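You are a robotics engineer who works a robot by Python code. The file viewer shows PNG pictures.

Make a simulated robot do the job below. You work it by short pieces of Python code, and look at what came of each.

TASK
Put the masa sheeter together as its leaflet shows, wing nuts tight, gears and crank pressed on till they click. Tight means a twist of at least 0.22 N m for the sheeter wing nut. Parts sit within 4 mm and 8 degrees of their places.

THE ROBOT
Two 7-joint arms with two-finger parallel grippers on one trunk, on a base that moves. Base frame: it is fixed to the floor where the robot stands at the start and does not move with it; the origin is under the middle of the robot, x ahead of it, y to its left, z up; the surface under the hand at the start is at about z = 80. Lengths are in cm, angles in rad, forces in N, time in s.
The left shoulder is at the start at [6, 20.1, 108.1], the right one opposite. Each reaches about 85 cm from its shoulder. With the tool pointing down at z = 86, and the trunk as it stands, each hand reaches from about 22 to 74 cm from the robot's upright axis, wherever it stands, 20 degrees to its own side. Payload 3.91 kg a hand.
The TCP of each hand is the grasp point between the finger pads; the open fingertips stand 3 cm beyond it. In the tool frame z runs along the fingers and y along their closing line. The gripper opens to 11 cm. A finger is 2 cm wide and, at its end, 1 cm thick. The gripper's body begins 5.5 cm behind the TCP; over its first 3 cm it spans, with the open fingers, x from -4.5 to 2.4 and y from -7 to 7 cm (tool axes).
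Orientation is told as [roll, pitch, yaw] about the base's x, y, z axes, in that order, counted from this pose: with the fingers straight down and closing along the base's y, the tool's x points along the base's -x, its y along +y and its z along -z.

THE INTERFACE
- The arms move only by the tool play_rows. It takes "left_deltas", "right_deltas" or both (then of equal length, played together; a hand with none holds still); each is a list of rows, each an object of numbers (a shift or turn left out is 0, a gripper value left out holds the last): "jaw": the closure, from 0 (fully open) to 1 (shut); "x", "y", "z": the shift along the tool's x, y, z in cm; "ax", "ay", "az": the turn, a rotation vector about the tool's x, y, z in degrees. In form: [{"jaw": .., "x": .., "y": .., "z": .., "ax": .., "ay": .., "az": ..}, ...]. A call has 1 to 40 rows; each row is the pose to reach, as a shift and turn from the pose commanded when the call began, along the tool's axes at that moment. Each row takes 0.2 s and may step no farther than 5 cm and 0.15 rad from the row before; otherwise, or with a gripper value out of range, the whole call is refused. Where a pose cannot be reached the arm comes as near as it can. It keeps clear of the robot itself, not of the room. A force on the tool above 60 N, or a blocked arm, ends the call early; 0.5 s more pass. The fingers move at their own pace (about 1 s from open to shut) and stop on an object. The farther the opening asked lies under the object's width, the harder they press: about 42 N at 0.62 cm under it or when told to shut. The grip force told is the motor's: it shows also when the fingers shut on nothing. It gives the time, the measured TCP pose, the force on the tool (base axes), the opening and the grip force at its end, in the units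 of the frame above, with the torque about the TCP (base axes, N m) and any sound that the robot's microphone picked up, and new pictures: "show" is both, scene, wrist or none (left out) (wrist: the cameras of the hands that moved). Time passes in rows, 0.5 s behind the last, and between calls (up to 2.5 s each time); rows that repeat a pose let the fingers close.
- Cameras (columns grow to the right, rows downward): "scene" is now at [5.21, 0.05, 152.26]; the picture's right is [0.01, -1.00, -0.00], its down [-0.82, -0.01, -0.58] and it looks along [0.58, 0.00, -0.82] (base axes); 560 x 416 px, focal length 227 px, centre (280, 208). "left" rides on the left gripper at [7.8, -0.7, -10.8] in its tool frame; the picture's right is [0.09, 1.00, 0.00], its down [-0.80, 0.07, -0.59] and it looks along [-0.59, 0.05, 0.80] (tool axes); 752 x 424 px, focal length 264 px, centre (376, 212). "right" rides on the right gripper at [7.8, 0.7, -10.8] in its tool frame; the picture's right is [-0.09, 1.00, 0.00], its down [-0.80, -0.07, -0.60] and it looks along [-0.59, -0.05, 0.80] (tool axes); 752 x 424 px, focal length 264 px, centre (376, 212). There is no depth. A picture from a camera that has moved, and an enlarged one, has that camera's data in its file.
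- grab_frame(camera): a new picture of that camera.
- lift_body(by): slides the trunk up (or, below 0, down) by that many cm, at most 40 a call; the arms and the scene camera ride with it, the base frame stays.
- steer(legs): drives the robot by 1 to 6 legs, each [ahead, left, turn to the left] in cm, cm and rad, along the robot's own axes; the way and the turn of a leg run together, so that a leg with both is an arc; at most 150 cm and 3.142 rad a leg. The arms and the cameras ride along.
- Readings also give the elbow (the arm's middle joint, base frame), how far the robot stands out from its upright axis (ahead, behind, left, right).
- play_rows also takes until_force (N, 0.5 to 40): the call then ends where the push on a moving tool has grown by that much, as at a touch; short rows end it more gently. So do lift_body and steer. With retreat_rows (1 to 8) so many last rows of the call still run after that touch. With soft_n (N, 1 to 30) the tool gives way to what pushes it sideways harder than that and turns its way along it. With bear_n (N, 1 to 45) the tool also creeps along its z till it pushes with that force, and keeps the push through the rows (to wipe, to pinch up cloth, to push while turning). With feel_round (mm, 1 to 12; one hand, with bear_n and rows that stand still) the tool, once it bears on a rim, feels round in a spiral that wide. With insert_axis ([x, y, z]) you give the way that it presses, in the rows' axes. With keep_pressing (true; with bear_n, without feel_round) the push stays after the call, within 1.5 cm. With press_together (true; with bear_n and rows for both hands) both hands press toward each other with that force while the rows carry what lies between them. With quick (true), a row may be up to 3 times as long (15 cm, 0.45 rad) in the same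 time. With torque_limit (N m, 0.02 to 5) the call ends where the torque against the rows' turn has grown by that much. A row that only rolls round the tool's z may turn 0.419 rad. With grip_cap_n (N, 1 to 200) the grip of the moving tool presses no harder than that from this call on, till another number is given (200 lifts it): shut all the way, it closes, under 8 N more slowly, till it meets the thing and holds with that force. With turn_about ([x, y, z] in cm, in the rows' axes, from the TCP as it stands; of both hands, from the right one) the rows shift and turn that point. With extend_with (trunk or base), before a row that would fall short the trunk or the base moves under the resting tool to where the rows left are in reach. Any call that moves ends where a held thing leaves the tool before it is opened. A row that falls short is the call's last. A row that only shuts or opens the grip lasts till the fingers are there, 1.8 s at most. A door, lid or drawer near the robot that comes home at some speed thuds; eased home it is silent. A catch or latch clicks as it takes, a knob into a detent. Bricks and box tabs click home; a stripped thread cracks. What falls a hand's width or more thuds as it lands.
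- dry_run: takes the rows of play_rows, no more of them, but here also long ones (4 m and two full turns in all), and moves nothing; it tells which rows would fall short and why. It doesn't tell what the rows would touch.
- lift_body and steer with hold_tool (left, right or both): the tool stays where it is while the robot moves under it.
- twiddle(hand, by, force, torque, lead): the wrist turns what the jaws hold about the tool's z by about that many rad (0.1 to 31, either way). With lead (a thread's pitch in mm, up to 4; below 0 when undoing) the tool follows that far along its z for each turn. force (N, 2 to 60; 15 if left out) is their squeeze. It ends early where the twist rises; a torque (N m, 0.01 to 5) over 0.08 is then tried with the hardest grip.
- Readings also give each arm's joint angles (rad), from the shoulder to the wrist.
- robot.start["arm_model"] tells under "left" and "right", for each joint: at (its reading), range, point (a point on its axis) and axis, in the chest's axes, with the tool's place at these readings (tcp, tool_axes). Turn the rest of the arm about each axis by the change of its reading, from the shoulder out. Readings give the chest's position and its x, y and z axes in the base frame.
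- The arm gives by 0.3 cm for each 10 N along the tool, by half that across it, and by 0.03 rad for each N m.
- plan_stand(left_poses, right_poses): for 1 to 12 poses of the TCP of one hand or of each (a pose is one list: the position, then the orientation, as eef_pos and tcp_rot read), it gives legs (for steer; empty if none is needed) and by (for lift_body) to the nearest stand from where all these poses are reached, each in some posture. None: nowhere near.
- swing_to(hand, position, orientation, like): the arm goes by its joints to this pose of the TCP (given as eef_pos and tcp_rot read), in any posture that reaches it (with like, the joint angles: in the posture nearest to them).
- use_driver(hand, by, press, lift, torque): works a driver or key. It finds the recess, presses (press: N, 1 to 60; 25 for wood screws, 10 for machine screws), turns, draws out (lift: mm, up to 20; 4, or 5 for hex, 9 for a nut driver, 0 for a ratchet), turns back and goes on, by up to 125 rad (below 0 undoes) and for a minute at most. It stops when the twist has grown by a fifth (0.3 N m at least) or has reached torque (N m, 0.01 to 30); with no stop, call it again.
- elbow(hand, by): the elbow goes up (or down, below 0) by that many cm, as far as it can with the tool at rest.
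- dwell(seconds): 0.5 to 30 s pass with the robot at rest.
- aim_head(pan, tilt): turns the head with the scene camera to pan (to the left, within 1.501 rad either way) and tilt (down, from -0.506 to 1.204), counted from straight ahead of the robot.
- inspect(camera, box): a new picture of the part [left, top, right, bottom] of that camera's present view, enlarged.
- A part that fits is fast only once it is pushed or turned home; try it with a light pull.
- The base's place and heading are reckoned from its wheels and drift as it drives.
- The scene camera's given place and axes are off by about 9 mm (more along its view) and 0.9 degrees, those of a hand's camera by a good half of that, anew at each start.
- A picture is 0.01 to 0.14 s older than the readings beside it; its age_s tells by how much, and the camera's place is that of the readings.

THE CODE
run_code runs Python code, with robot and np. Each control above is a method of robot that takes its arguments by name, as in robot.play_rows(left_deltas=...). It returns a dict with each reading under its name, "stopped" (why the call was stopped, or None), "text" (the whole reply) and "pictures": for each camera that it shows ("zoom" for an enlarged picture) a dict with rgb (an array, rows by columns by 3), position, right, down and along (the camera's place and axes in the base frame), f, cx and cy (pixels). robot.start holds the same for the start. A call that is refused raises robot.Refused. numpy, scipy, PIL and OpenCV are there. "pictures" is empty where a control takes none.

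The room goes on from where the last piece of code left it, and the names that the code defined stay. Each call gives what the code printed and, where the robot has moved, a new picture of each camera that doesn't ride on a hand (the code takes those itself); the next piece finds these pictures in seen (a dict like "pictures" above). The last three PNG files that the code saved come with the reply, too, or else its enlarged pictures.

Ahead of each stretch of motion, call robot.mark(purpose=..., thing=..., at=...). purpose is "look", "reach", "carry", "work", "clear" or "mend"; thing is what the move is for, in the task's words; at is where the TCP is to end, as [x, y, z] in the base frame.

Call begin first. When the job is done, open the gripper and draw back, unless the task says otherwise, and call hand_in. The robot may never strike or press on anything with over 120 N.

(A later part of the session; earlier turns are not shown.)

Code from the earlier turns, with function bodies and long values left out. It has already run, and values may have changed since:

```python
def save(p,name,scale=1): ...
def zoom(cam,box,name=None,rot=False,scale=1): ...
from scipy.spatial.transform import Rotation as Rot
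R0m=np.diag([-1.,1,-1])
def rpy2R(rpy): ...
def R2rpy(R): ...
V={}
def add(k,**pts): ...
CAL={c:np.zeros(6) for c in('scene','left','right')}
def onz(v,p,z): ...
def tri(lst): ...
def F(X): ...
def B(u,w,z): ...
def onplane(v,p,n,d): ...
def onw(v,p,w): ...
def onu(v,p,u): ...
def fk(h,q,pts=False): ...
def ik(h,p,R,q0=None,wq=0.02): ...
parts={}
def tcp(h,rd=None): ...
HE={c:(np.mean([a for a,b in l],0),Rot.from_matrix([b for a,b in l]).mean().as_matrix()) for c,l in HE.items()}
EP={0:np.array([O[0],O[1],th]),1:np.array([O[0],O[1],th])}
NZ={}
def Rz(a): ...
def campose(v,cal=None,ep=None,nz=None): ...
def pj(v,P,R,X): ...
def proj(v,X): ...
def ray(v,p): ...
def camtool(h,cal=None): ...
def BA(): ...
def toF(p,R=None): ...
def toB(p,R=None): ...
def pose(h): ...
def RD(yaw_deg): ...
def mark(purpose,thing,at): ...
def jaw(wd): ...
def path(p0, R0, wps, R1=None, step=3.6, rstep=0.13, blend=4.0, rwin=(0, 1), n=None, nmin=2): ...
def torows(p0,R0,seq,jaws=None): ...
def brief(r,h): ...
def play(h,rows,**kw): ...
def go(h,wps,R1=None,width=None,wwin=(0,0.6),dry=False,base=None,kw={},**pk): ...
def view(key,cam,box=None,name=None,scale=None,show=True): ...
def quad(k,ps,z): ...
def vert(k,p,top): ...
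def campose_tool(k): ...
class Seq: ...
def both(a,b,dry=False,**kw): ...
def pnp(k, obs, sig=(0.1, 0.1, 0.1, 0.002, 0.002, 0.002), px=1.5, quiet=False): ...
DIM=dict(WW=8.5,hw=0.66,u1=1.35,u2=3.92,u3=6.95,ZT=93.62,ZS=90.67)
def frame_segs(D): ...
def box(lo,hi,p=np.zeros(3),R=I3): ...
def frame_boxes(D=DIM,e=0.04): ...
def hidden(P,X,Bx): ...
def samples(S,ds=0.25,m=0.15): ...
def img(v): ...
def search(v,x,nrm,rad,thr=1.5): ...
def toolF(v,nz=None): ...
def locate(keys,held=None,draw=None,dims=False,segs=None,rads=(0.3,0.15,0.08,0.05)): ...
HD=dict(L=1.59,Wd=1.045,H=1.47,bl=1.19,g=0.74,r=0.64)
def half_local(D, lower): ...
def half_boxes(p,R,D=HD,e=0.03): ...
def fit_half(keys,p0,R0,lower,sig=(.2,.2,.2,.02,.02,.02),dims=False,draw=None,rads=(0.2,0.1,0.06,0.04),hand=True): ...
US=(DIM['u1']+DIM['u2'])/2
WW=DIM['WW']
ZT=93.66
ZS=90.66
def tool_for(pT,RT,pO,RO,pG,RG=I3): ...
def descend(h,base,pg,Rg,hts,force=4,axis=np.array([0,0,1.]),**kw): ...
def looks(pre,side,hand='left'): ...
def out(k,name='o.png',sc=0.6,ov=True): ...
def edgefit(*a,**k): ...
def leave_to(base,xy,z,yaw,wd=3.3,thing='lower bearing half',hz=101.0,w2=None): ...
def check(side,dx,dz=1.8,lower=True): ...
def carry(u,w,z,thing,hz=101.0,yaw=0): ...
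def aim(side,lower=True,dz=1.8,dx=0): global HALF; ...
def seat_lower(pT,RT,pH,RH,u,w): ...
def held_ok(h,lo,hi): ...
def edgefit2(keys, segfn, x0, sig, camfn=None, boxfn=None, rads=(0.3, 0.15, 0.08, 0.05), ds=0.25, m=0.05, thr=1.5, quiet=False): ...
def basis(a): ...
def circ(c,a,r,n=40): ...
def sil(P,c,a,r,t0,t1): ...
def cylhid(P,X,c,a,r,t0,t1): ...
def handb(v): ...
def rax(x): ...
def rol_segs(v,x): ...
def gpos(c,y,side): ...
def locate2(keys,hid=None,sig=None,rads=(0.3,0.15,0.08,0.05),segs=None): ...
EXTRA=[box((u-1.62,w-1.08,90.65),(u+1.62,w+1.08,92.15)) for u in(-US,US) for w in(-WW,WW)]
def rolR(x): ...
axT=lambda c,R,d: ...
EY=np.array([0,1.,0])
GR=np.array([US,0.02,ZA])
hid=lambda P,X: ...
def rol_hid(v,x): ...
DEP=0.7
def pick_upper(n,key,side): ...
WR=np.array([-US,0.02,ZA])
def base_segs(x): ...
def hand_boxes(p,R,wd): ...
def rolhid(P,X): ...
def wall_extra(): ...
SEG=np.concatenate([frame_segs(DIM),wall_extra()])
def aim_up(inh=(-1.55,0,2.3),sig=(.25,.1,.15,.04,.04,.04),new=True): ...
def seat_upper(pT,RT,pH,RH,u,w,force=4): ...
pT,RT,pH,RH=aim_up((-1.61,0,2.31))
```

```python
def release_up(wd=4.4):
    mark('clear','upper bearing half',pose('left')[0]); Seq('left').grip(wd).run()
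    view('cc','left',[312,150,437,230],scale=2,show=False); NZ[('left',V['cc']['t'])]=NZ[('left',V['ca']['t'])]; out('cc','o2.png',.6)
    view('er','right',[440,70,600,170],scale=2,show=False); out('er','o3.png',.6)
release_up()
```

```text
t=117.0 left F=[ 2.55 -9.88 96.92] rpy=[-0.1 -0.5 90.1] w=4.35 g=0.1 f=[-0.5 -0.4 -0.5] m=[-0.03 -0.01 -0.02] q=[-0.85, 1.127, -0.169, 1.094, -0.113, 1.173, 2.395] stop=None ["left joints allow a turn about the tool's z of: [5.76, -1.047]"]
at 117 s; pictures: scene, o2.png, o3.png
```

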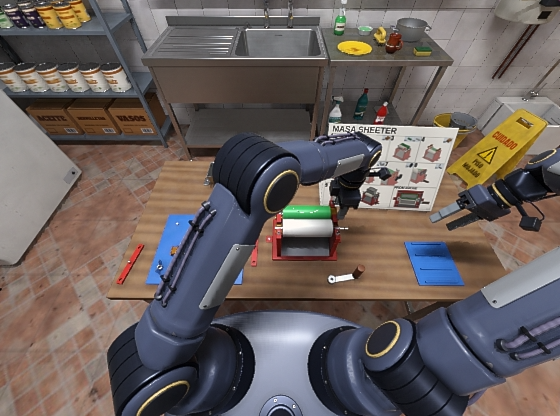

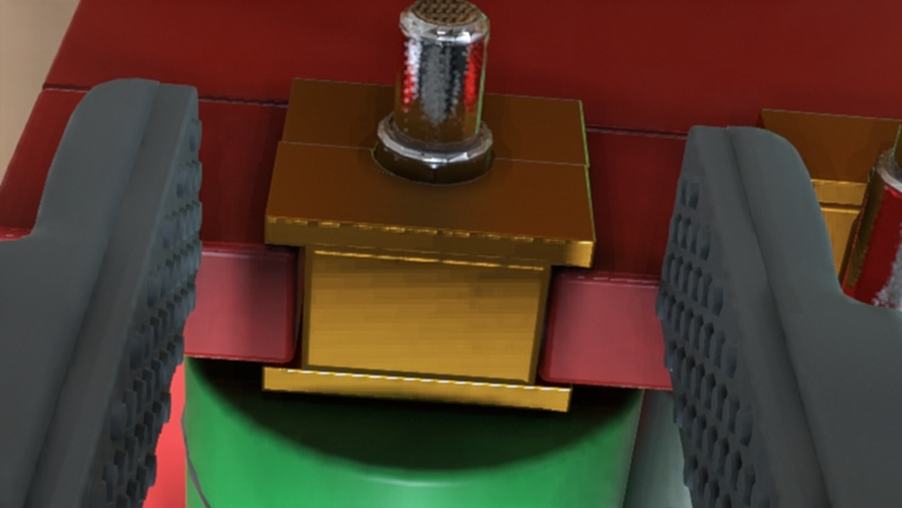

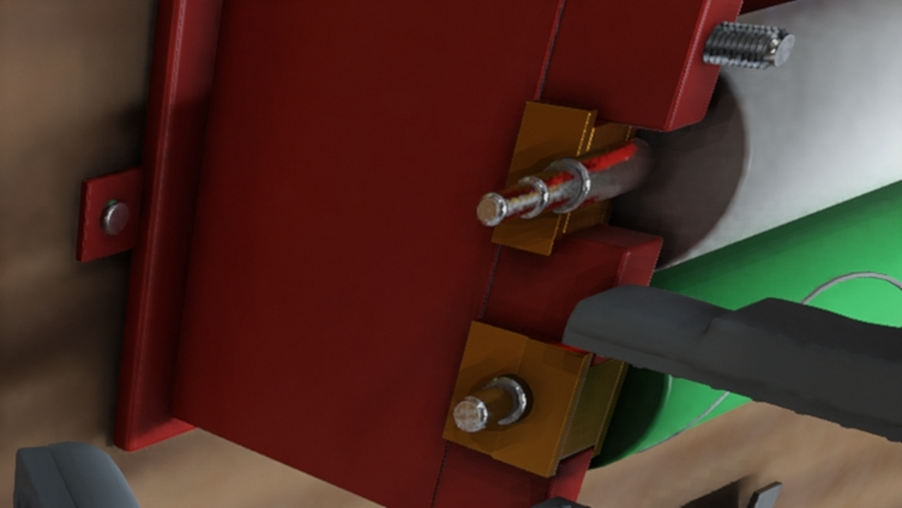

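```python
def fetch_upper(n,side,base):
    c,y=parts[n]; g=gpos(c,y,side); s=Seq('left',base); mark('reach','upper bearing half',[*g,84.4])
    mid=[(g[0]+s.p[0])/2,min(g[1]-6,19),101.5]
    s.to([[s.p[0],s.p[1],101.5],mid,[*g,94],[*g,87.0]],RD(y-90*side),blend=[2.8,6,4.5],rwin=(0.12,0.95)).run()
    view('f2','left',[290,100,480,230],scale=2,show=False)
    c,y=parts[n]; pH,RH=fit_half(['f2'],np.r_[c,82.07],Rz(np.radians(y)),False,sig=(.3,.3,.15,.002,.002,.04),draw=['f2'],rads=(.45,.3,.15,.07,.04)); out('f2','o.png',.5)
    parts[n]=(pH[:2],np.degrees(np.arctan2(RH[1,0],RH[0,0]))); return pH,RH
def grip_upper(pH,RH,side):
    y=np.degrees(np.arctan2(RH[1,0],RH[0,0])); g=gpos(pH,y,side); z=pH[2]+3-DEP
    Seq('left',toolF(V['f2'])).to([[*g,z+1.4],[*g,z]],RD(y-90*side),blend=1,n=5).grip(0).run(); held_ok('left',3.0,3.3)
DEP=0.65
pH,RH=fetch_upper('U4',-1,(pT,RT))
```

```text
t=121.2 left F=[ 5.7  26.76 86.87] rpy=[ 0.1  0.3 89.4] w=4.35 g=0.1 f=[ 0.3 -0.4 -0.3] m=[ 0.01 -0.01  0.  ] q=[-0.225, 0.81, -0.3, 1.703, -0.209, 0.668, 1.751] stop=None ["left joints allow a turn about the tool's z of: [5.411, -2.269]"]
edgefit n 210 inl 1.0 med 0.32 [-0.163  0.258 -0.097 -0.    -0.     0.009]
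half [ 5.717 28.388 81.973] [-0.01 -0.   -0.38]
at 121 s; pictures: scene, o.png
```

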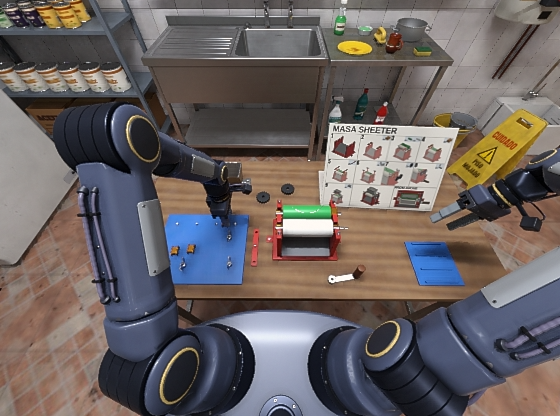

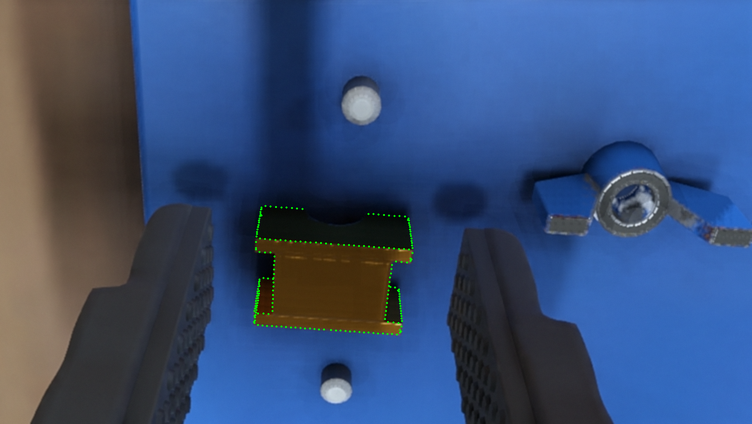

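```python
grip_upper(pH,RH,-1)
carry(-US-0.08,-WW-1.6+0.2,98.85,'upper bearing half',hz=102,yaw=90); pT,RT,pH,RH=aim_up((-1.6,0,2.35)); out('ca','o.png',.6); out('cc','o2.png',.6)
```

```text
t=124.4 left F=[ 5.57 26.75 84.28] rpy=[ 0.3 -0.3 89.4] w=3.14 g=9.2 f=[-0.   0.2  0.3] m=[-0.   -0.01 -0.01] q=[-0.213, 0.869, -0.309, 1.698, -0.209, 0.614, 1.754] stop=None ["left joints allow a turn about the tool's z of: [5.411, -2.269]"]
t=128.7 left F=[-2.75 -9.76 98.93] rpy=[-0.3  0.2 90. ] w=3.14 g=9.5 f=[ 0.5 -0.1 -0.9] m=[-0.01 -0.01  0.02] q=[-0.934, 1.004, -0.161, 1.285, -0.112, 1.114, 2.471] stop=None ["left joints allow a turn about the tool's z of: [5.934, -1.047]"]
edgefit n 213 inl 1.0 med 0.34 [-0.013 -0.035  0.041 -0.01  -0.009 -0.   ]
half [-2.636 -8.21  96.594] [-0.71 -0.85 -0.11]
edgefit n 432 inl 0.92 med 0.71 [ 0.072 -0.131  0.13  -0.001  0.002  0.001]
edgefit n 418 inl 0.94 med 0.6 [ 0.063 -0.127  0.128 -0.001  0.002  0.001]
tool [-2.606 -9.91  99.026] [-0.23  0.22 89.93] HALF [-2.607 -8.354 96.71 ] [-0.78 -0.73 -0.07] in hand [-1.565  0.013  2.309]
at 129 s; pictures: scene, o.png, o2.png
```

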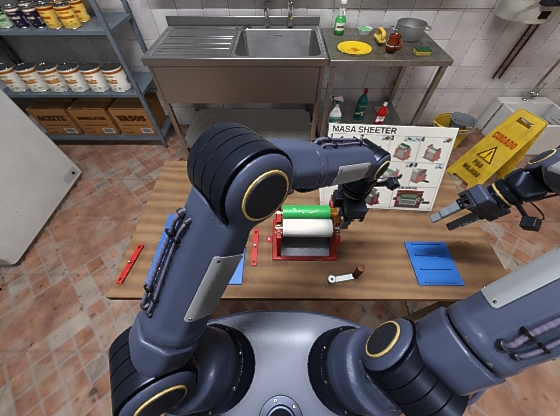

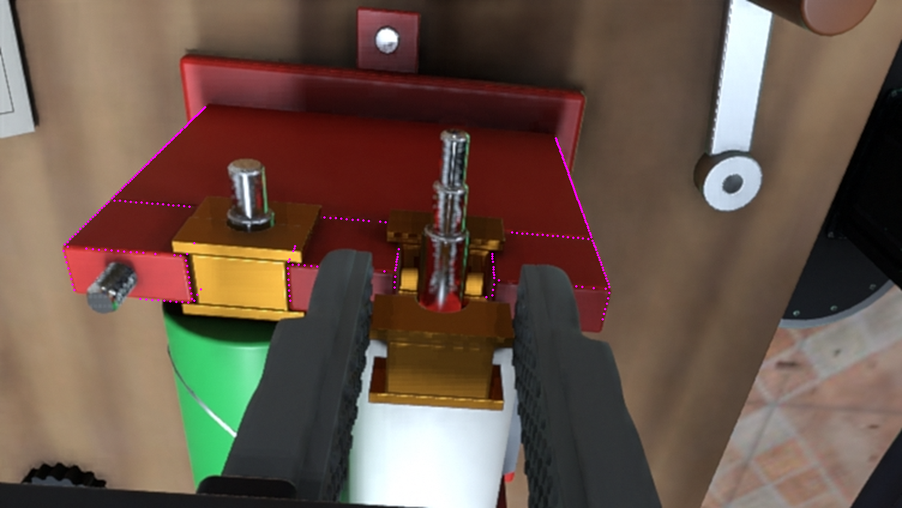

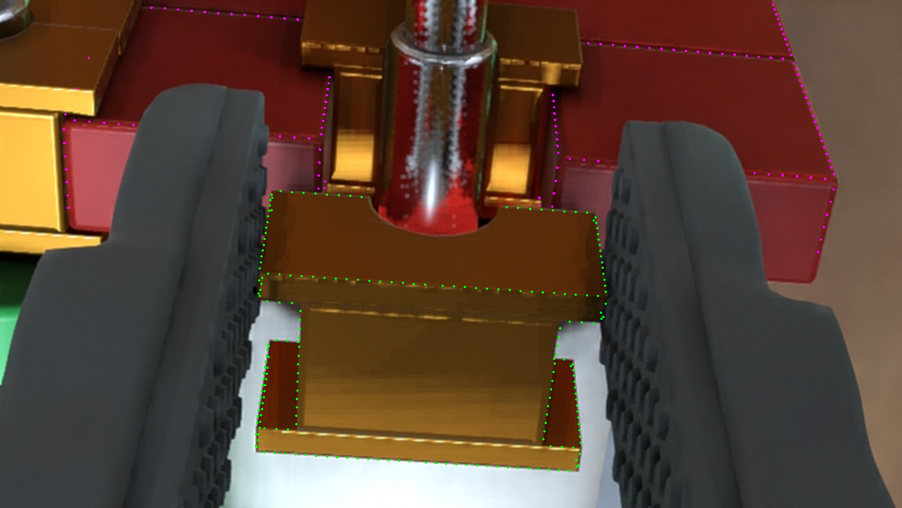

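```python
def put_upper(pT,RT,pH,RH,u,w):
    inh=RT.T@(pH-pT); r=seat_upper(pT,RT,pH,RH,u,w); pT,RT,pH,RH=aim_up(tuple(inh)); out('cc','o.png',.5)
    ok=pH[2]-HD['H']<ZT-0.3 and abs(pH[0]-u)<.16 and abs(pH[1]-w)<.16
    if ok: release_up()
    else: print('NOT RELEASED')
    return pT,RT,pH,RH
pT,RT,pH,RH=put_upper(pT,RT,pH,RH,-2.63,-8.49)
```

```text
t=131.7 left F=[-2.64 -9.83 96.75] rpy=[ 0.4 -0.4 90. ] w=3.14 g=9.5 f=[0.5 0.5 0.1] m=[-0.01  0.   -0.05] q=[-0.929, 1.044, -0.162, 1.283, -0.108, 1.089, 2.471] stop=stopped in row 11 (left hand): the force on the tool changed by as much as was asked; the commanded pose now lies on the row's line, as far along as the tool got ["left joints allow a turn about the tool's z of: [5.934, -1.047]", "stopped in row 11 (left hand): the force on the tool changed by as much as was asked; the commanded pose now lies on the row's line, as far along as the tool got"]
goal [ -2.606 -10.068  96.751] 94.4507251299876
edgefit n 213 inl 0.99 med 0.38 [ 0.009 -0.062  0.11   0.011 -0.007 -0.002]
half [-2.701 -8.526 94.565] [ 1.09 -0.13 -0.16]
edgefit n 321 inl 0.98 med 0.58 [ 0.118 -0.061  0.242 -0.002  0.002 -0.001]
edgefit n 320 inl 0.98 med 0.59 [ 0.113 -0.065  0.241 -0.001  0.001 -0.001]
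tool [ -2.584 -10.125  96.983] [ 0.36 -0.35 89.89] HALF [-2.598 -8.608 94.794] [ 1.01 -0.06 -0.2 ] in hand [-1.504  0.004  2.199]
t=132.4 left F=[-2.64 -9.98 96.86] rpy=[ 0.3 -0.4 89.9] w=4.35 g=0.1 f=[-0.2  0.1 -0.8] m=[-0.01  0.01  0.  ] q=[-0.929, 1.047, -0.161, 1.278, -0.106, 1.094, 2.471] stop=None ["left joints allow a turn about the tool's z of: [5.934, -1.047]"]
at 132 s; pictures: scene, o.png, o2.png, o3.png
```

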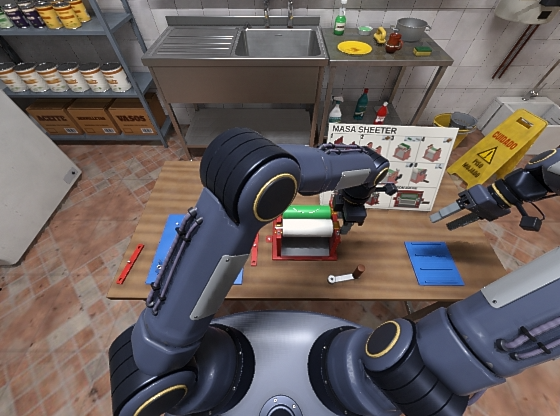

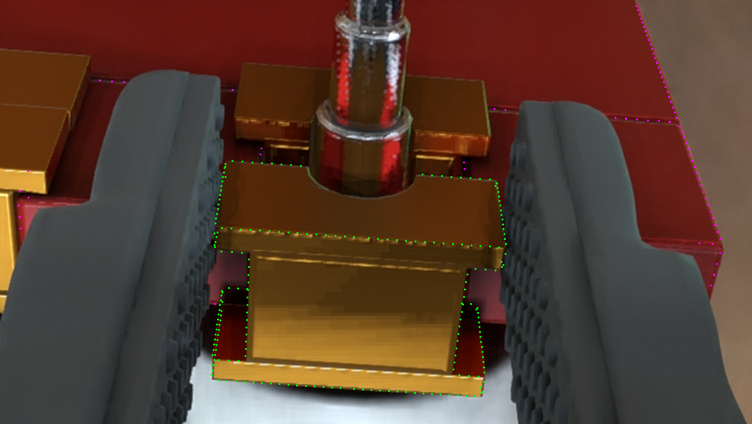

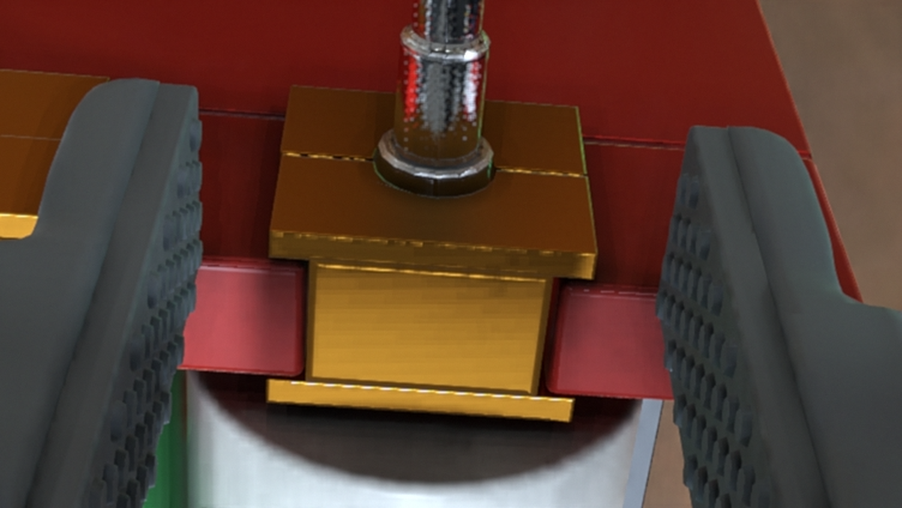

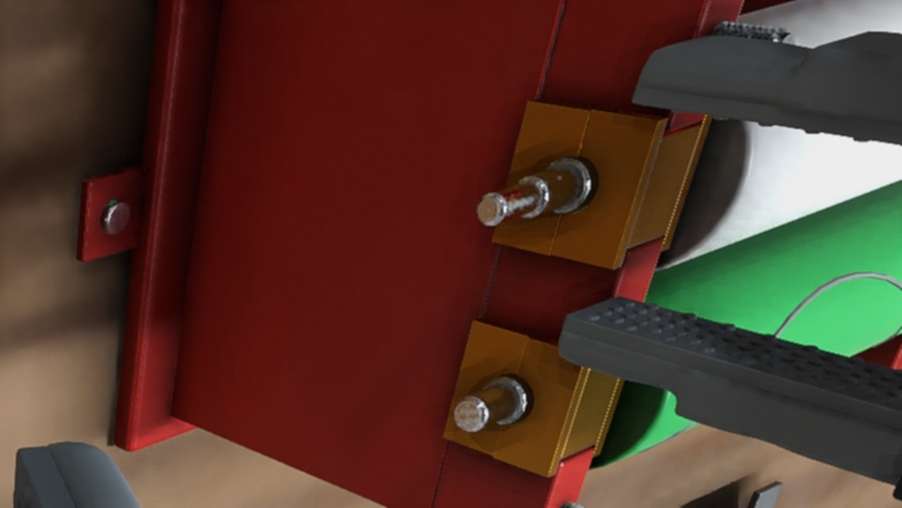

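```python
def fetch_upper(n,side,base,**pk):
    c,y=parts[n]; g=gpos(c,y,side); s=Seq('left',base); mark('reach','upper bearing half',[*g,84.4])
    mid=[(g[0]+s.p[0])/2,min(g[1]-6,19),101.5]
    s.to([[s.p[0],s.p[1],101.5],mid,[*g,94],[*g,87.2]],RD(y-90*side),blend=[2.8,6,4.5],**pk); s.run()
    view('f2','left',[290,100,480,230],scale=2,show=False)
    c,y=parts[n]; pH,RH=fit_half(['f2'],np.r_[c,82.07],Rz(np.radians(y)),False,sig=(.3,.3,.15,.002,.002,.04),draw=['f2'],rads=(.45,.3,.15,.07,.04)); out('f2','o.png',.5)
    parts[n]=(pH[:2],np.degrees(np.arctan2(RH[1,0],RH[0,0]))); return pH,RH
pH,RH=fetch_upper('U3',1,(pT,RT),rwin=(0.1,0.97),rstep=0.145)
```

```text
t=139.6 left F=[-5.61 45.01 87.05] rpy=[  0.1  -0.1 -86.4] w=4.35 g=0.2 f=[-0.4 -0.3 -0.8] m=[ 0.01  0.02 -0.02] q=[0.494, 0.487, 0.012, 1.974, -0.583, 0.592, -1.508] stop=None ["left joints allow a turn about the tool's z of: [1.745, -5.934]"]
edgefit n 214 inl 1.0 med 0.28 [-0.265 -0.16  -0.117 -0.     0.     0.003]
half [-5.556 43.159 81.953] [-0.01  0.01  3.33]
at 140 s; pictures: scene, o.png
```

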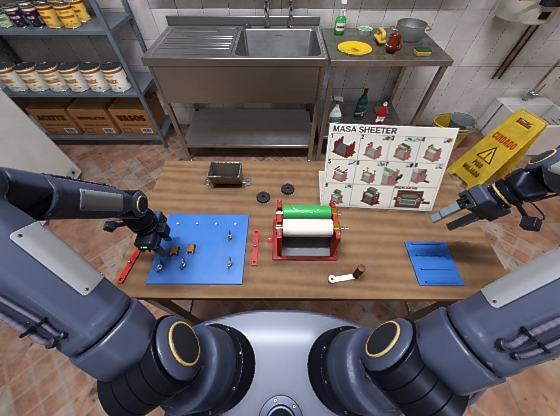

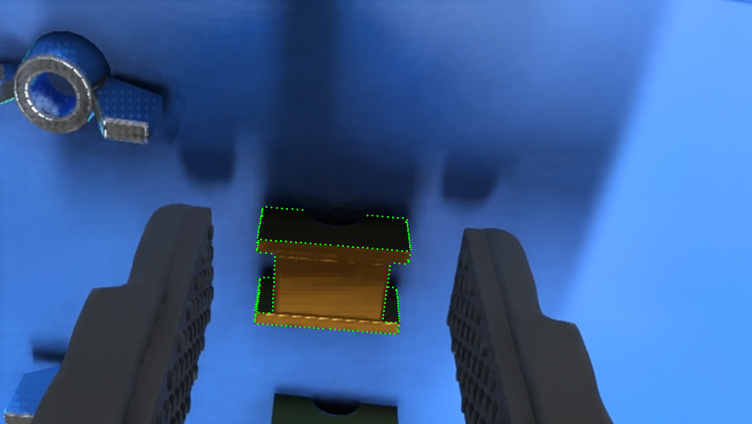

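```python
grip_upper(pH,RH,1)
carry(-US-0.2,WW+1.6-0.1,98.85,'upper bearing half',hz=101.5,yaw=-90); pT,RT,pH,RH=aim_up((-1.6,0,2.33)); out('ca','o.png',.6); out('cc','o2.png',.6)
```

```text
t=143.0 left F=[-5.46 44.88 84.13] rpy=[  0.1   0.4 -87. ] w=3.14 g=8.3 f=[0.5 1.1 0.3] m=[-0.04 -0.01  0.  ] q=[0.475, 0.571, -0.031, 1.974, -0.641, 0.508, -1.457] stop=None ["left joints allow a turn about the tool's z of: [1.92, -5.934]"]
t=147.3 left F=[-2.84 10.   99.13] rpy=[  0.   -0.1 -89.8] w=3.14 g=8.5 f=[-0.5  0.  -0.5] m=[0.01 0.01 0.  ] q=[-0.29, 0.623, 0.33, 1.806, -0.571, 1.023, -0.607] stop=None ["left joints allow a turn about the tool's z of: [2.793, -4.887]"]
edgefit n 208 inl 0.95 med 0.53 [-0.002 -0.099  0.027  0.159  0.003 -0.008]
half [-3.01   8.239 96.668] [ 8.9   0.24 -0.14]
edgefit n 435 inl 0.9 med 0.5 [ 0.237  0.054  0.224  0.    -0.     0.001]
edgefit n 433 inl 0.94 med 0.46 [ 0.24   0.058  0.224 -0.     0.     0.001]
tool [-2.77  10.003 99.191] [ -0.07  -0.2  -89.67] HALF [-2.766  8.297 96.893] [ 8.89  0.25 -0.1 ] in hand [-1.699 -0.002  2.304]
at 147 s; pictures: scene, o.png, o2.png
```

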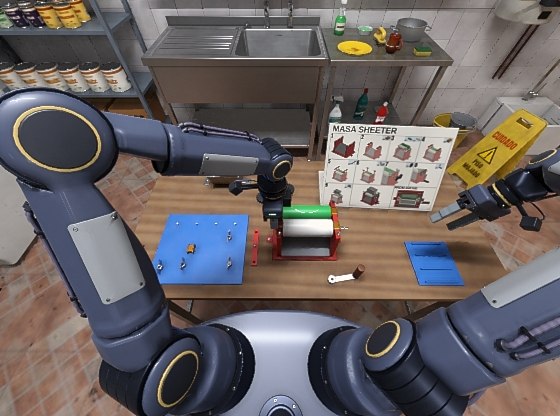

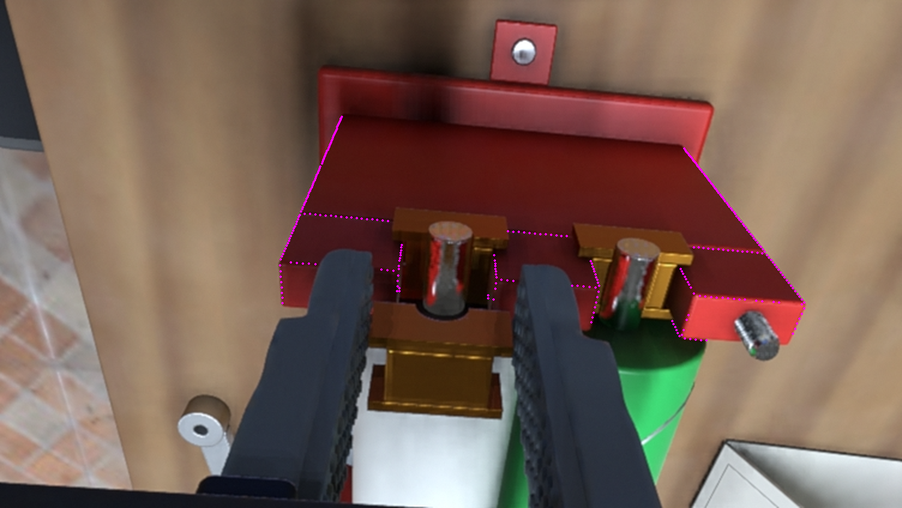

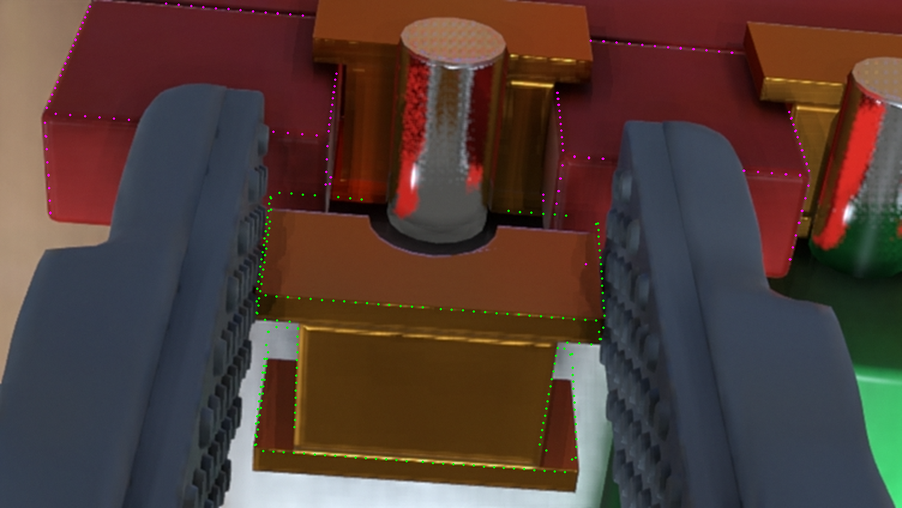

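```python
pT,RT,pH,RH=aim_up((-1.8,0,2.3),sig=(.2,.1,.15,.015,.015,.02),new=False); out('cc','o2.png',.6)
```

```text
edgefit n 213 inl 0.99 med 0.51 [-0.001  0.115  0.157  0.013  0.005 -0.006]
half [-2.763  8.311 97.054] [0.56 0.37 0.01]
edgefit n 454 inl 0.9 med 0.55 [ 0.232  0.055  0.223  0.    -0.     0.001]
edgefit n 449 inl 0.95 med 0.46 [ 0.25   0.061  0.23  -0.     0.     0.   ]
tool [-2.766 10.006 99.195] [ -0.08  -0.2  -89.7 ] HALF [-2.76   8.313 97.059] [ 0.56  0.37 -0.02] in hand [-1.685 -0.     2.142]
at 147 s; pictures: o2.png
```

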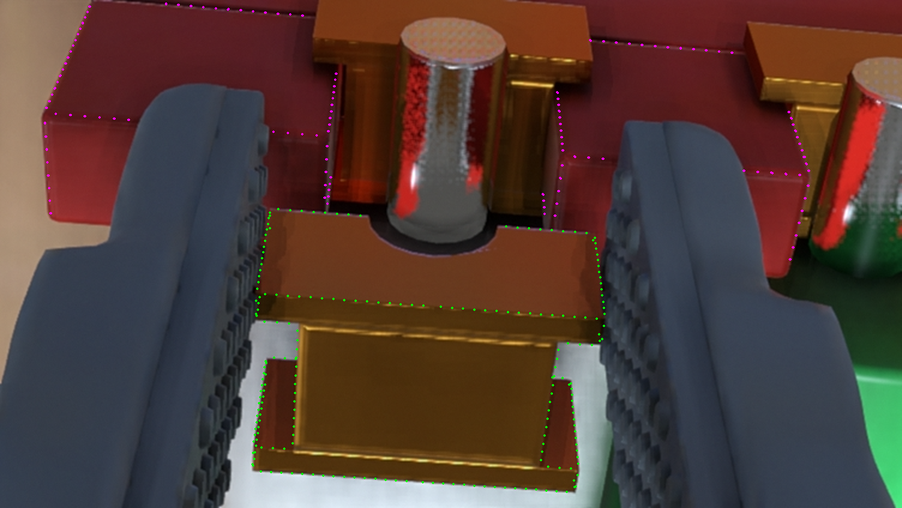

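```python
def seat_upper(pT,RT,pH,RH,u,w,force=4):
    dep=3-(RT.T@(pH-pT))[2]; zt=min(ZT+0.1+dep,94.48)
    Rm=Rot.from_rotvec(Rot.from_matrix(RH).as_rotvec()*np.array([.6,.6,1])).as_matrix()
    pg,Rg=tool_for(pT,RT,pH,Rm,[u,w,zt]); h0=pH[2]-zt
    mark('carry','upper bearing half',pg)
    r=descend('left',(pT,RT),pg,Rg,[h0-0.12,(h0+1.7)/2,1.65,1.3,1.0,0.8,0.62,0.45,0.28,0.12,0],force=force); print('goal',pg,zt); return r
pT,RT,pH,RH=put_upper(pT,RT,pH,RH,-2.63,8.5)
```

```text
t=149.9 left F=[-2.67 10.18 96.86] rpy=[  0.5  -0.6 -89.8] w=3.14 g=8.3 f=[-0.1  0.   0.4] m=[0.   0.01 0.  ] q=[-0.279, 0.654, 0.309, 1.836, -0.602, 0.949, -0.59] stop=stopped in row 11 (left hand): the force on the tool changed by as much as was asked; the commanded pose now lies on the row's line, as far along as the tool got ["left joints allow a turn about the tool's z of: [2.793, -5.061]", "stopped in row 11 (left hand): the force on the tool changed by as much as was asked; the commanded pose now lies on the row's line, as far along as the tool got"]
goal [-2.645 10.205 96.607] 94.48
edgefit n 221 inl 0.98 med 0.4 [-0.001  0.014  0.028  0.022  0.005 -0.006]
half [-2.807  8.464 94.75 ] [ 0.62 -0.02 -0.17]
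edgefit n 322 inl 0.94 med 0.43 [ 0.161  0.041  0.115  0.001 -0.     0.002]
edgefit n 310 inl 0.97 med 0.38 [ 0.16   0.045  0.111  0.001 -0.     0.002]
tool [-2.646 10.216 96.947] [  0.3   -0.61 -89.7 ] HALF [-2.626  8.522 94.851] [ 0.68 -0.02 -0.05] in hand [-1.671 -0.     2.114]
NOT RELEASED
at 150 s; pictures: scene, o.png
```

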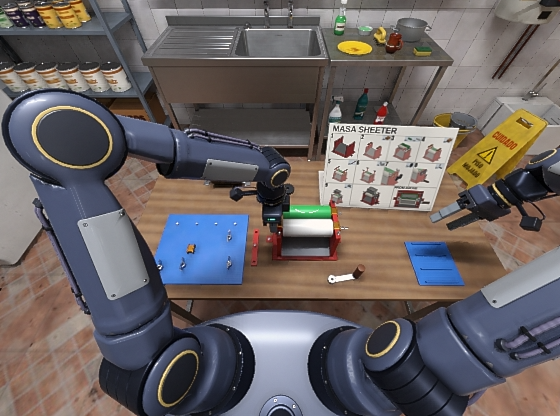

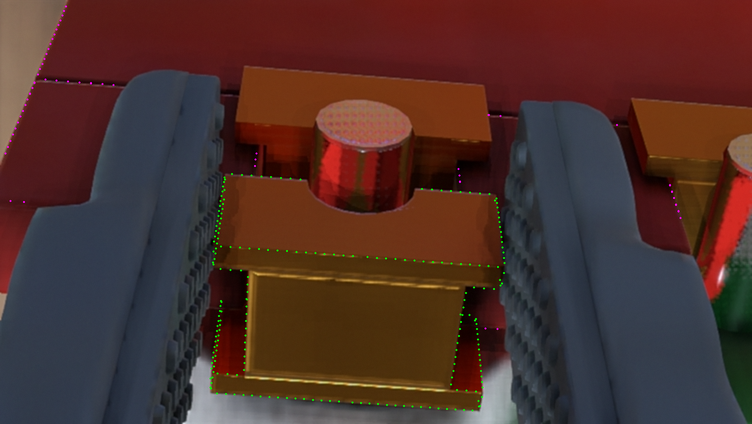

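```python
release_up()
def recal(h,apply=False,drop=()):
    ts=sorted({t for (c,t) in NZ if c==h and t>3 and t not in drop})
    D=[]
    for t in ts:
        ks=[k for k,v in V.items() if v['cam']==h and v['t']==t]
        if ks: D.append((t,)+campose(V[ks[0]])+toF(*tcp(h,V[ks[0]]['rd'])))
    return D
print(len([k for k in NZ if k[0]=='left']), [k[1] for k in NZ if k[0]=='left'])
```

```text
t=150.7 left F=[-2.67 10.17 96.86] rpy=[  0.3  -0.6 -89.7] w=4.37 g=0.0 f=[ 0.6 -0.1  0.6] m=[-0.01  0.04  0.02] q=[-0.279, 0.656, 0.309, 1.834, -0.602, 0.951, -0.592] stop=None ["left joints allow a turn about the tool's z of: [2.793, -5.061]"]
24 [0.0, 2.1, 5.5, 7.6, 16.4, 18.6, 20.4, 27.0, 31.7, 34.6, 46.2, 49.3, 61.3, 64.7, 105.4, 113.3, 116.3, 117.0, 128.7, 131.7, 132.4, 147.3, 149.9, 150.7]
at 151 s; pictures: scene, o2.png, o3.png
```

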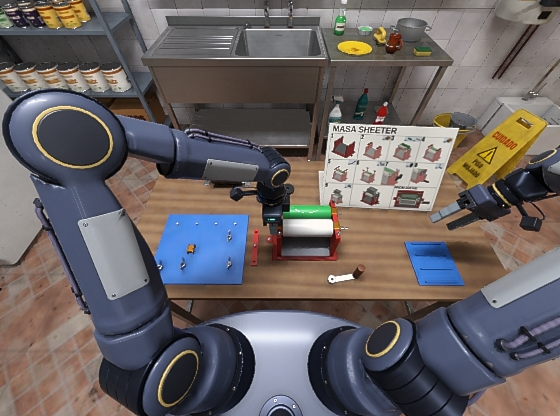

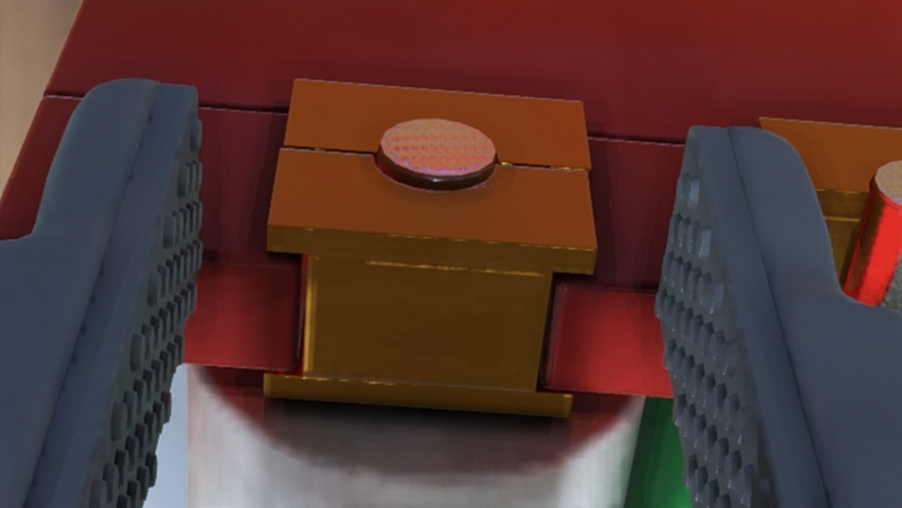

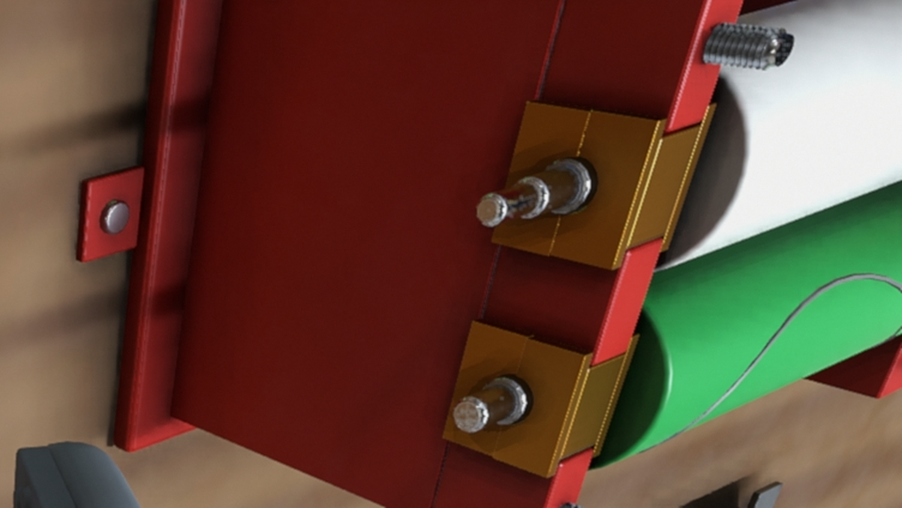

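```python
GOFF=np.array([0.12,-0.03,-0.13])
pT=pT+RT@np.array([-0.13,0,0.23])
for h in('left','right'): CAL[h]=CAL[h]+np.r_[HE[h][1].T@np.array([0.13,0,-0.23]),0,0,0]
Rs=Rz(-EP[1][2])@V['es']['R']; CAL['scene']=CAL['scene']+np.r_[-Rs.T@GOFF,0,0,0]
def campose(v,cal=None,ep=None,nz=None):
    c=(cal or CAL)[v['cam']]; e=(ep or EP)[v['ep']]
    P,R=v['P']+v['R']@c[:3], v['R']@Rot.from_rotvec(c[3:]).as_matrix()
    Q=Rz(-e[2]); P=Q@(P-np.array([e[0],e[1],0]))+GOFF; R=Q@R
    n=(nz if nz is not None else NZ).get((v['cam'],v['t']))
    if n is not None: P=P+n[:3]; R=Rot.from_rotvec(n[3:]).as_matrix()@R
    return P,R
def toF(p,R=None):
    e=EP[1]; Q=Rz(-e[2]); q=Q@(np.asarray(p,float)-np.array([e[0],e[1],0]))+GOFF; return q if R is None else (q,Q@R)
def toB(p,R=None):
    e=EP[1]; Q=Rz(e[2]); q=Q@(np.asarray(p,float)-GOFF)+np.array([e[0],e[1],0]); return q if R is None else (q,Q@R)
def hand_boxes(p,R,wd):
    Bx=[box((-4.5,-7,-9),(2.6,7,-5.4),p,R)]
    for s in(-1,1):
        y=sorted([s*(wd/2-.03),s*(wd/2+1.05)]); Bx.append(box((-1.04,y[0],0),(1.04,y[1],3.05),p,R))
        y=sorted([s*(wd/2-.03),s*(wd/2+1.5)]); Bx.append(box((-1.07,y[0],-6),(1.07,y[1],0.6),p,R))
    return Bx
print(pT,pose('left')[0],camtool('left')[0],camtool('right')[0])
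OFF=1.52; DEP=0.72
pH,RH=fetch_upper('U2',1,(pT,RT),rwin=(0.2,0.9))
```

```text
[-2.644 10.084 96.719] [-2.55  10.144 96.73 ] [  7.997  -0.484 -10.87 ] [  7.709   0.702 -10.956]
t=154.2 left F=[-4.56 39.71 87.38] rpy=[  0.2   0.2 -89.9] w=4.37 g=0.0 f=[-0.8  0.4 -0.1] m=[-0.   -0.01  0.01] q=[0.387, 0.501, 0.063, 2.03, -0.679, 0.595, -1.326] stop=None ["left joints allow a turn about the tool's z of: [1.92, -5.934]"]
edgefit n 203 inl 1.0 med 0.24 [-0.116 -0.032 -0.051 -0.     0.     0.001]
half [-4.688 38.022 82.019] [-0.    0.01  0.55]
at 154 s; pictures: scene, o.png
```

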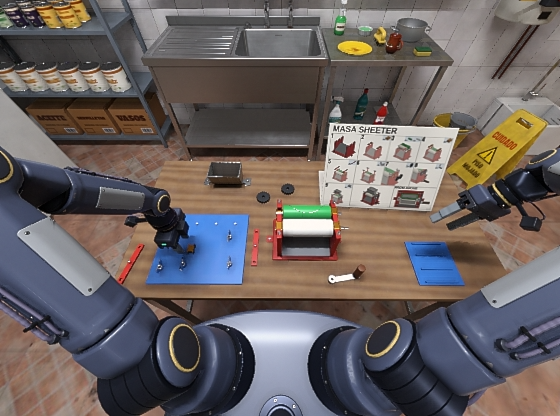

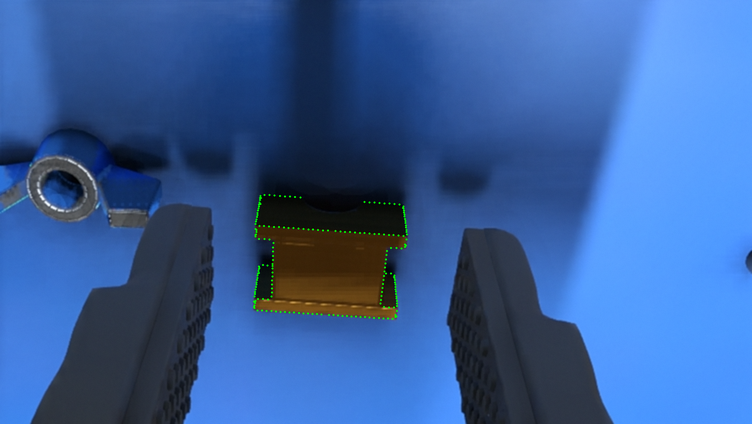

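```python
grip_upper(pH,RH,1)
carry(US,WW+1.52,98.75,'upper bearing half',hz=101.5,yaw=-90); pT,RT,pH,RH=aim_up((-1.52,0,2.25),sig=(.2,.1,.15,.015,.015,.02)); out('ca','o.png',.6); out('cc','o2.png',.6)
```

```text
t=156.8 left F=[-4.49 39.51 84.21] rpy=[ -0.2   0.3 -89.2] w=3.14 g=3.9 f=[-0.1 -0.8  0.4] m=[ 0.04 -0.02  0.01] q=[0.372, 0.593, 0.012, 2.019, -0.733, 0.52, -1.267] stop=None ["left joints allow a turn about the tool's z of: [2.094, -5.934]"]
t=160.8 left F=[ 2.46 10.08 98.93] rpy=[  0.   -0.2 -90.3] w=3.14 g=4.4 f=[ 0.2  0.1 -0.8] m=[ 0.03 -0.03  0.03] q=[-0.267, 0.71, 0.291, 1.625, -0.562, 1.079, -0.724] stop=None ["left joints allow a turn about the tool's z of: [2.618, -4.887]"]
edgefit n 223 inl 0.98 med 0.36 [-0.021 -0.04   0.164  0.005  0.    -0.02 ]
half [ 2.392  8.594 96.854] [-0.06  0.04 -1.34]
edgefit n 419 inl 0.95 med 0.36 [ 0.104 -0.055 -0.015  0.    -0.001 -0.001]
edgefit n 419 inl 0.96 med 0.32 [ 0.095 -0.053 -0.011  0.    -0.001 -0.   ]
tool [ 2.526 10.116 98.92 ] [  0.04  -0.37 -90.21] HALF [ 2.5    8.541 96.843] [-0.06 -0.03 -1.35] in hand [-1.561 -0.021  2.086]
at 161 s; pictures: scene, o.png, o2.png
```

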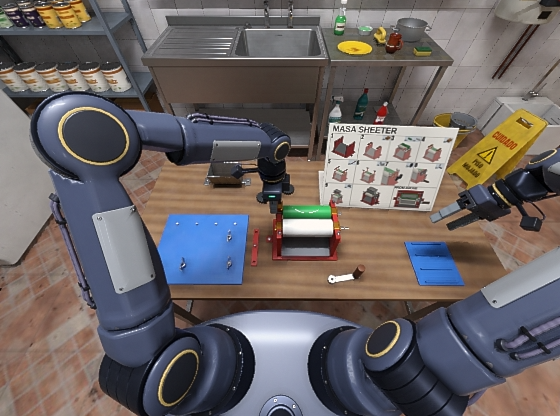

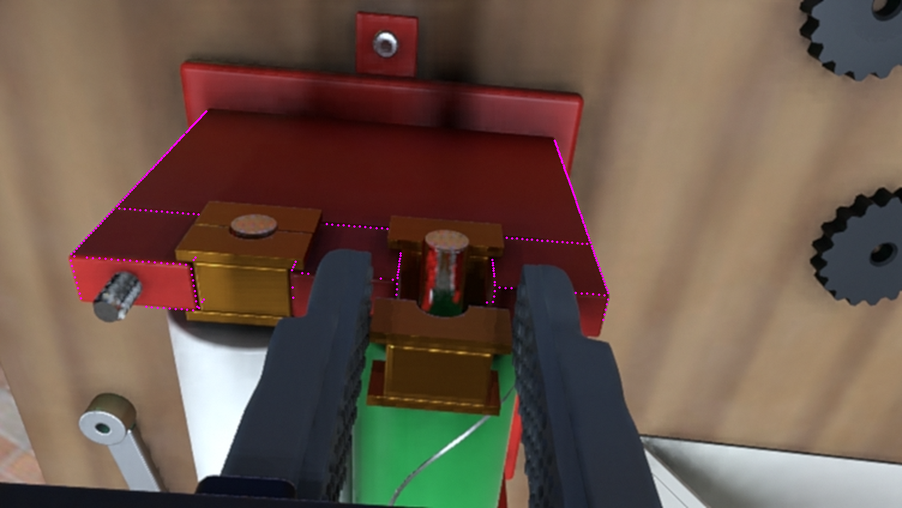

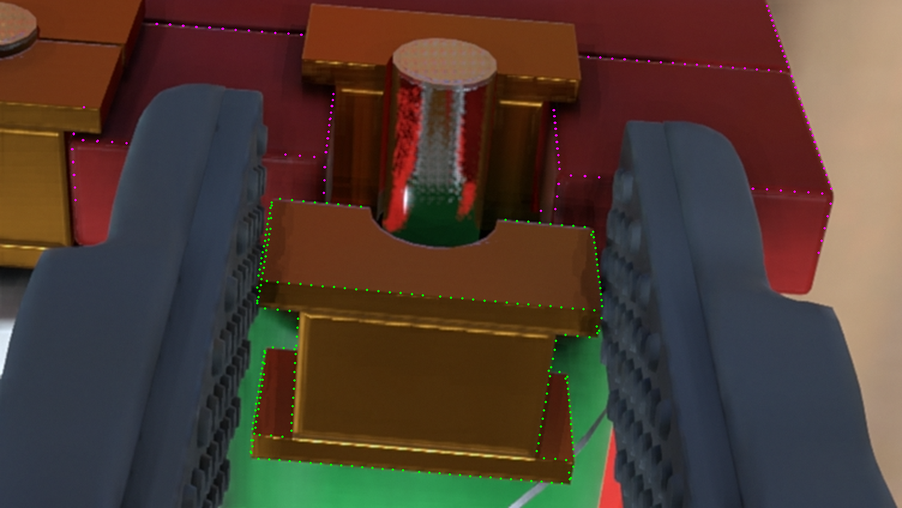

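```python
def seat_upper(pT,RT,pH,RH,u,w,force=4):
    dep=3-(RT.T@(pH-pT))[2]; zt=ZT+0.05+dep
    Rm=Rot.from_rotvec(Rot.from_matrix(RH).as_rotvec()*np.array([.6,.6,1])).as_matrix()
    pg,Rg=tool_for(pT,RT,pH,Rm,[u,w,zt]); h0=pH[2]-zt
    mark('carry','upper bearing half',pg)
    r=descend('left',(pT,RT),pg,Rg,[h0-0.12,(h0+1.6)/2,1.55,1.2,0.9,0.7,0.52,0.36,0.22,0.1,0],force=force); print('goal',pg,zt); return r
pT,RT,pH,RH=put_upper(pT,RT,pH,RH,2.64,8.5)
```

```text
t=163.4 left F=[ 2.65 10.08 96.57] rpy=[ -0.1  -0.2 -88.9] w=3.14 g=4.7 f=[0.2 0.3 2. ] m=[-0.01  0.04  0.02] q=[-0.267, 0.747, 0.269, 1.639, -0.579, 1.026, -0.691] stop=None ["left joints allow a turn about the tool's z of: [2.618, -4.887]"]
goal [ 2.629 10.073 96.701] 94.62362687110053
edgefit n 217 inl 0.99 med 0.52 [ 0.001  0.026  0.041  0.025  0.007 -0.024]
half [ 2.609  8.565 94.734] [ 1.16  0.36 -0.28]
edgefit n 321 inl 0.96 med 0.34 [ 0.092 -0.069 -0.031  0.001  0.002  0.   ]
edgefit n 313 inl 0.97 med 0.28 [ 0.081 -0.066 -0.025  0.001  0.002  0.   ]
tool [ 2.664 10.052 96.74 ] [ -0.05  -0.25 -88.87] HALF [ 2.673  8.508 94.702] [ 1.2   0.45 -0.25] in hand [-1.535 -0.02   2.045]
t=164.4 left F=[ 2.65 10.08 96.57] rpy=[ -0.1  -0.2 -88.9] w=4.36 g=0.0 f=[ 0.1 -0.1  2.1] m=[-0.05 -0.01 -0.01] q=[-0.267, 0.747, 0.269, 1.639, -0.579, 1.026, -0.691] stop=None ["left joints allow a turn about the tool's z of: [2.618, -4.887]"]
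at 164 s; pictures: scene, o.png, o2.png, o3.png
```

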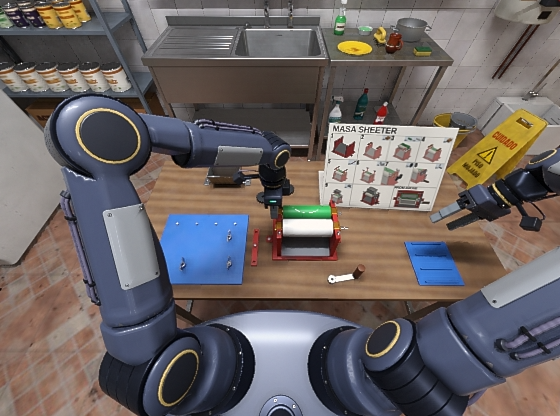

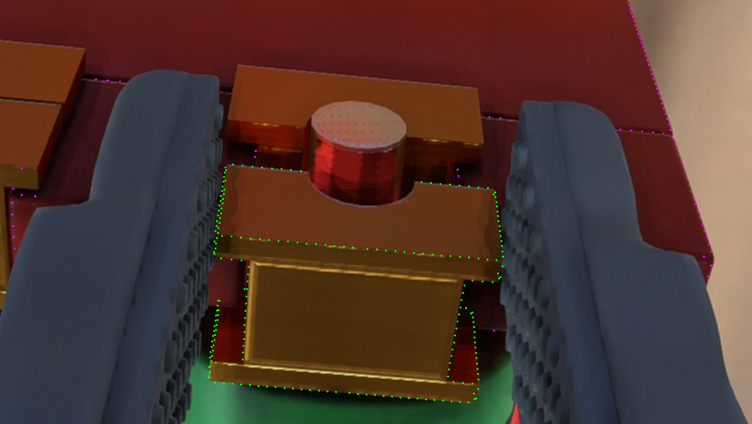

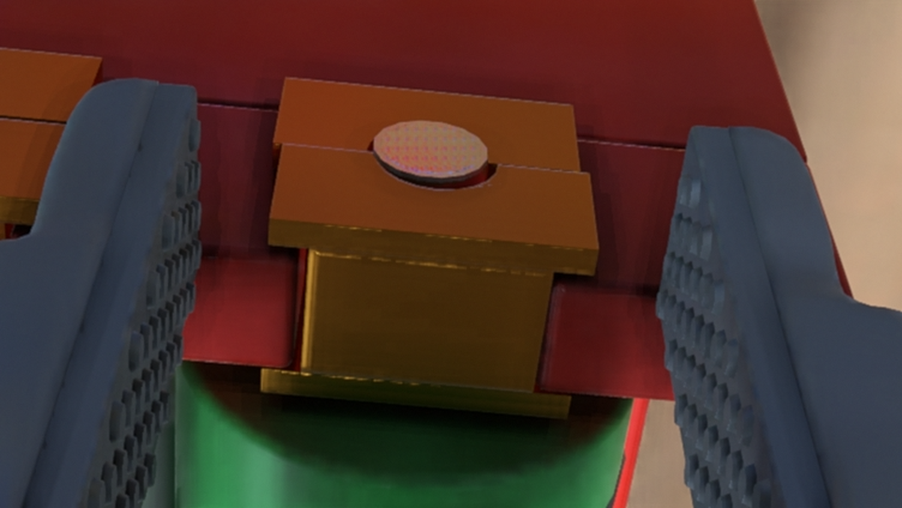

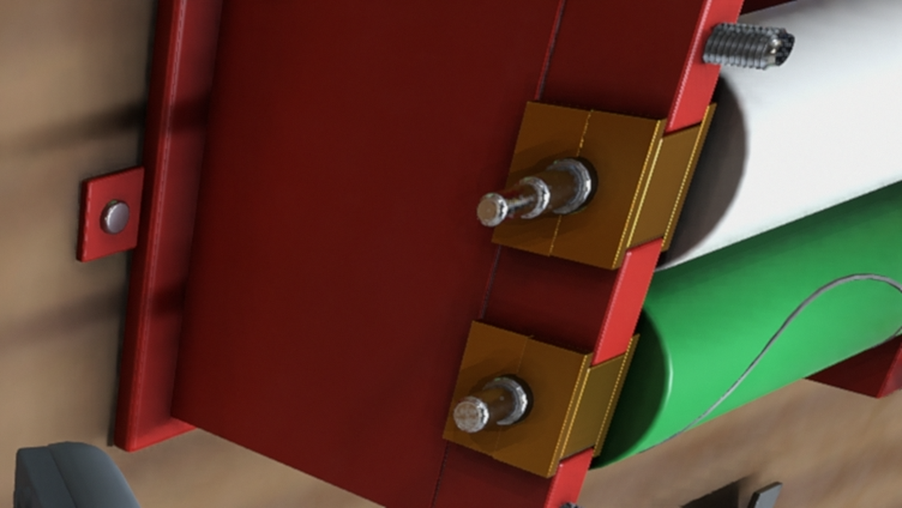

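```python
def ontool(k,p,ax,val):
    v=V[k]; P,R=camtool(v['cam']); d=R@np.array([(p[0]-v['cx'])/v['f'],(p[1]-v['cy'])/v['f'],1]); return P+d*(val-P[ax])/d[ax]
for p in [(358,502),(260,618),(1112,546),(1197,664),(200,700),(275,645),(1185,682),(1300,840)]: print(p,ontool('b2',p,0,2.4),ontool('b2',p,2,-5.5))
print([ontool('l2',p,0,1.2) for p in [(303,742),(358,660)]])
v=V['a3']; v['P']=v['P']  # old view; only relative sizes are used
c=[onz('a3',p,80.6) for p in [(421,61),(562,70),(776,813),(681,808)]]; print([np.linalg.norm(c[i]-c[i-1]) for i in range(4)],np.linalg.norm(onz('a3',(518,158),80.6)-onz('a3',(713,767),80.6)))
print('hole',np.linalg.norm(onz('a3',(481,152),80.6)-onz('a3',(555,164),80.6)),'thick',vert('a3',(586,58),c[1]))
view('es','scene',[235,170,345,260],show=False); out('es','o.png',1)
```

```text
(358, 502) [ 2.4   -5.381 -5.722] [ 2.158 -5.592 -5.5  ]
(260, 618) [ 2.4   -5.393 -7.496] [-0.91  -8.296 -5.5  ]
(1112, 546) [ 2.4    5.318 -5.713] [ 2.169  5.558 -5.5  ]
(1197, 664) [ 2.4    5.35  -7.516] [-0.964  8.857 -5.5  ]
(200, 700) [ 2.4   -5.317 -8.375] [ -4.048 -10.885  -5.5  ]
(275, 645) [ 2.4   -5.029 -7.794] [-1.773 -8.419 -5.5  ]
(1185, 682) [ 2.4    5.04  -7.747] [-1.628  9.015 -5.5  ]
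(1300, 840) [ 2.4    5.139 -9.235] [-10.387  17.985  -5.5  ]
[array([ 1.2  , -6.953, -6.398]), array([ 1.2  , -7.174, -5.217])]
[np.float64(13.55944193278095), np.float64(1.802424894740503), np.float64(13.583502650801556), np.float64(1.7903928328354197)] 11.243297847424833
hole 0.9572069788715133 thick [-9.982 17.595 79.967]
at 164 s; pictures: o.png
```

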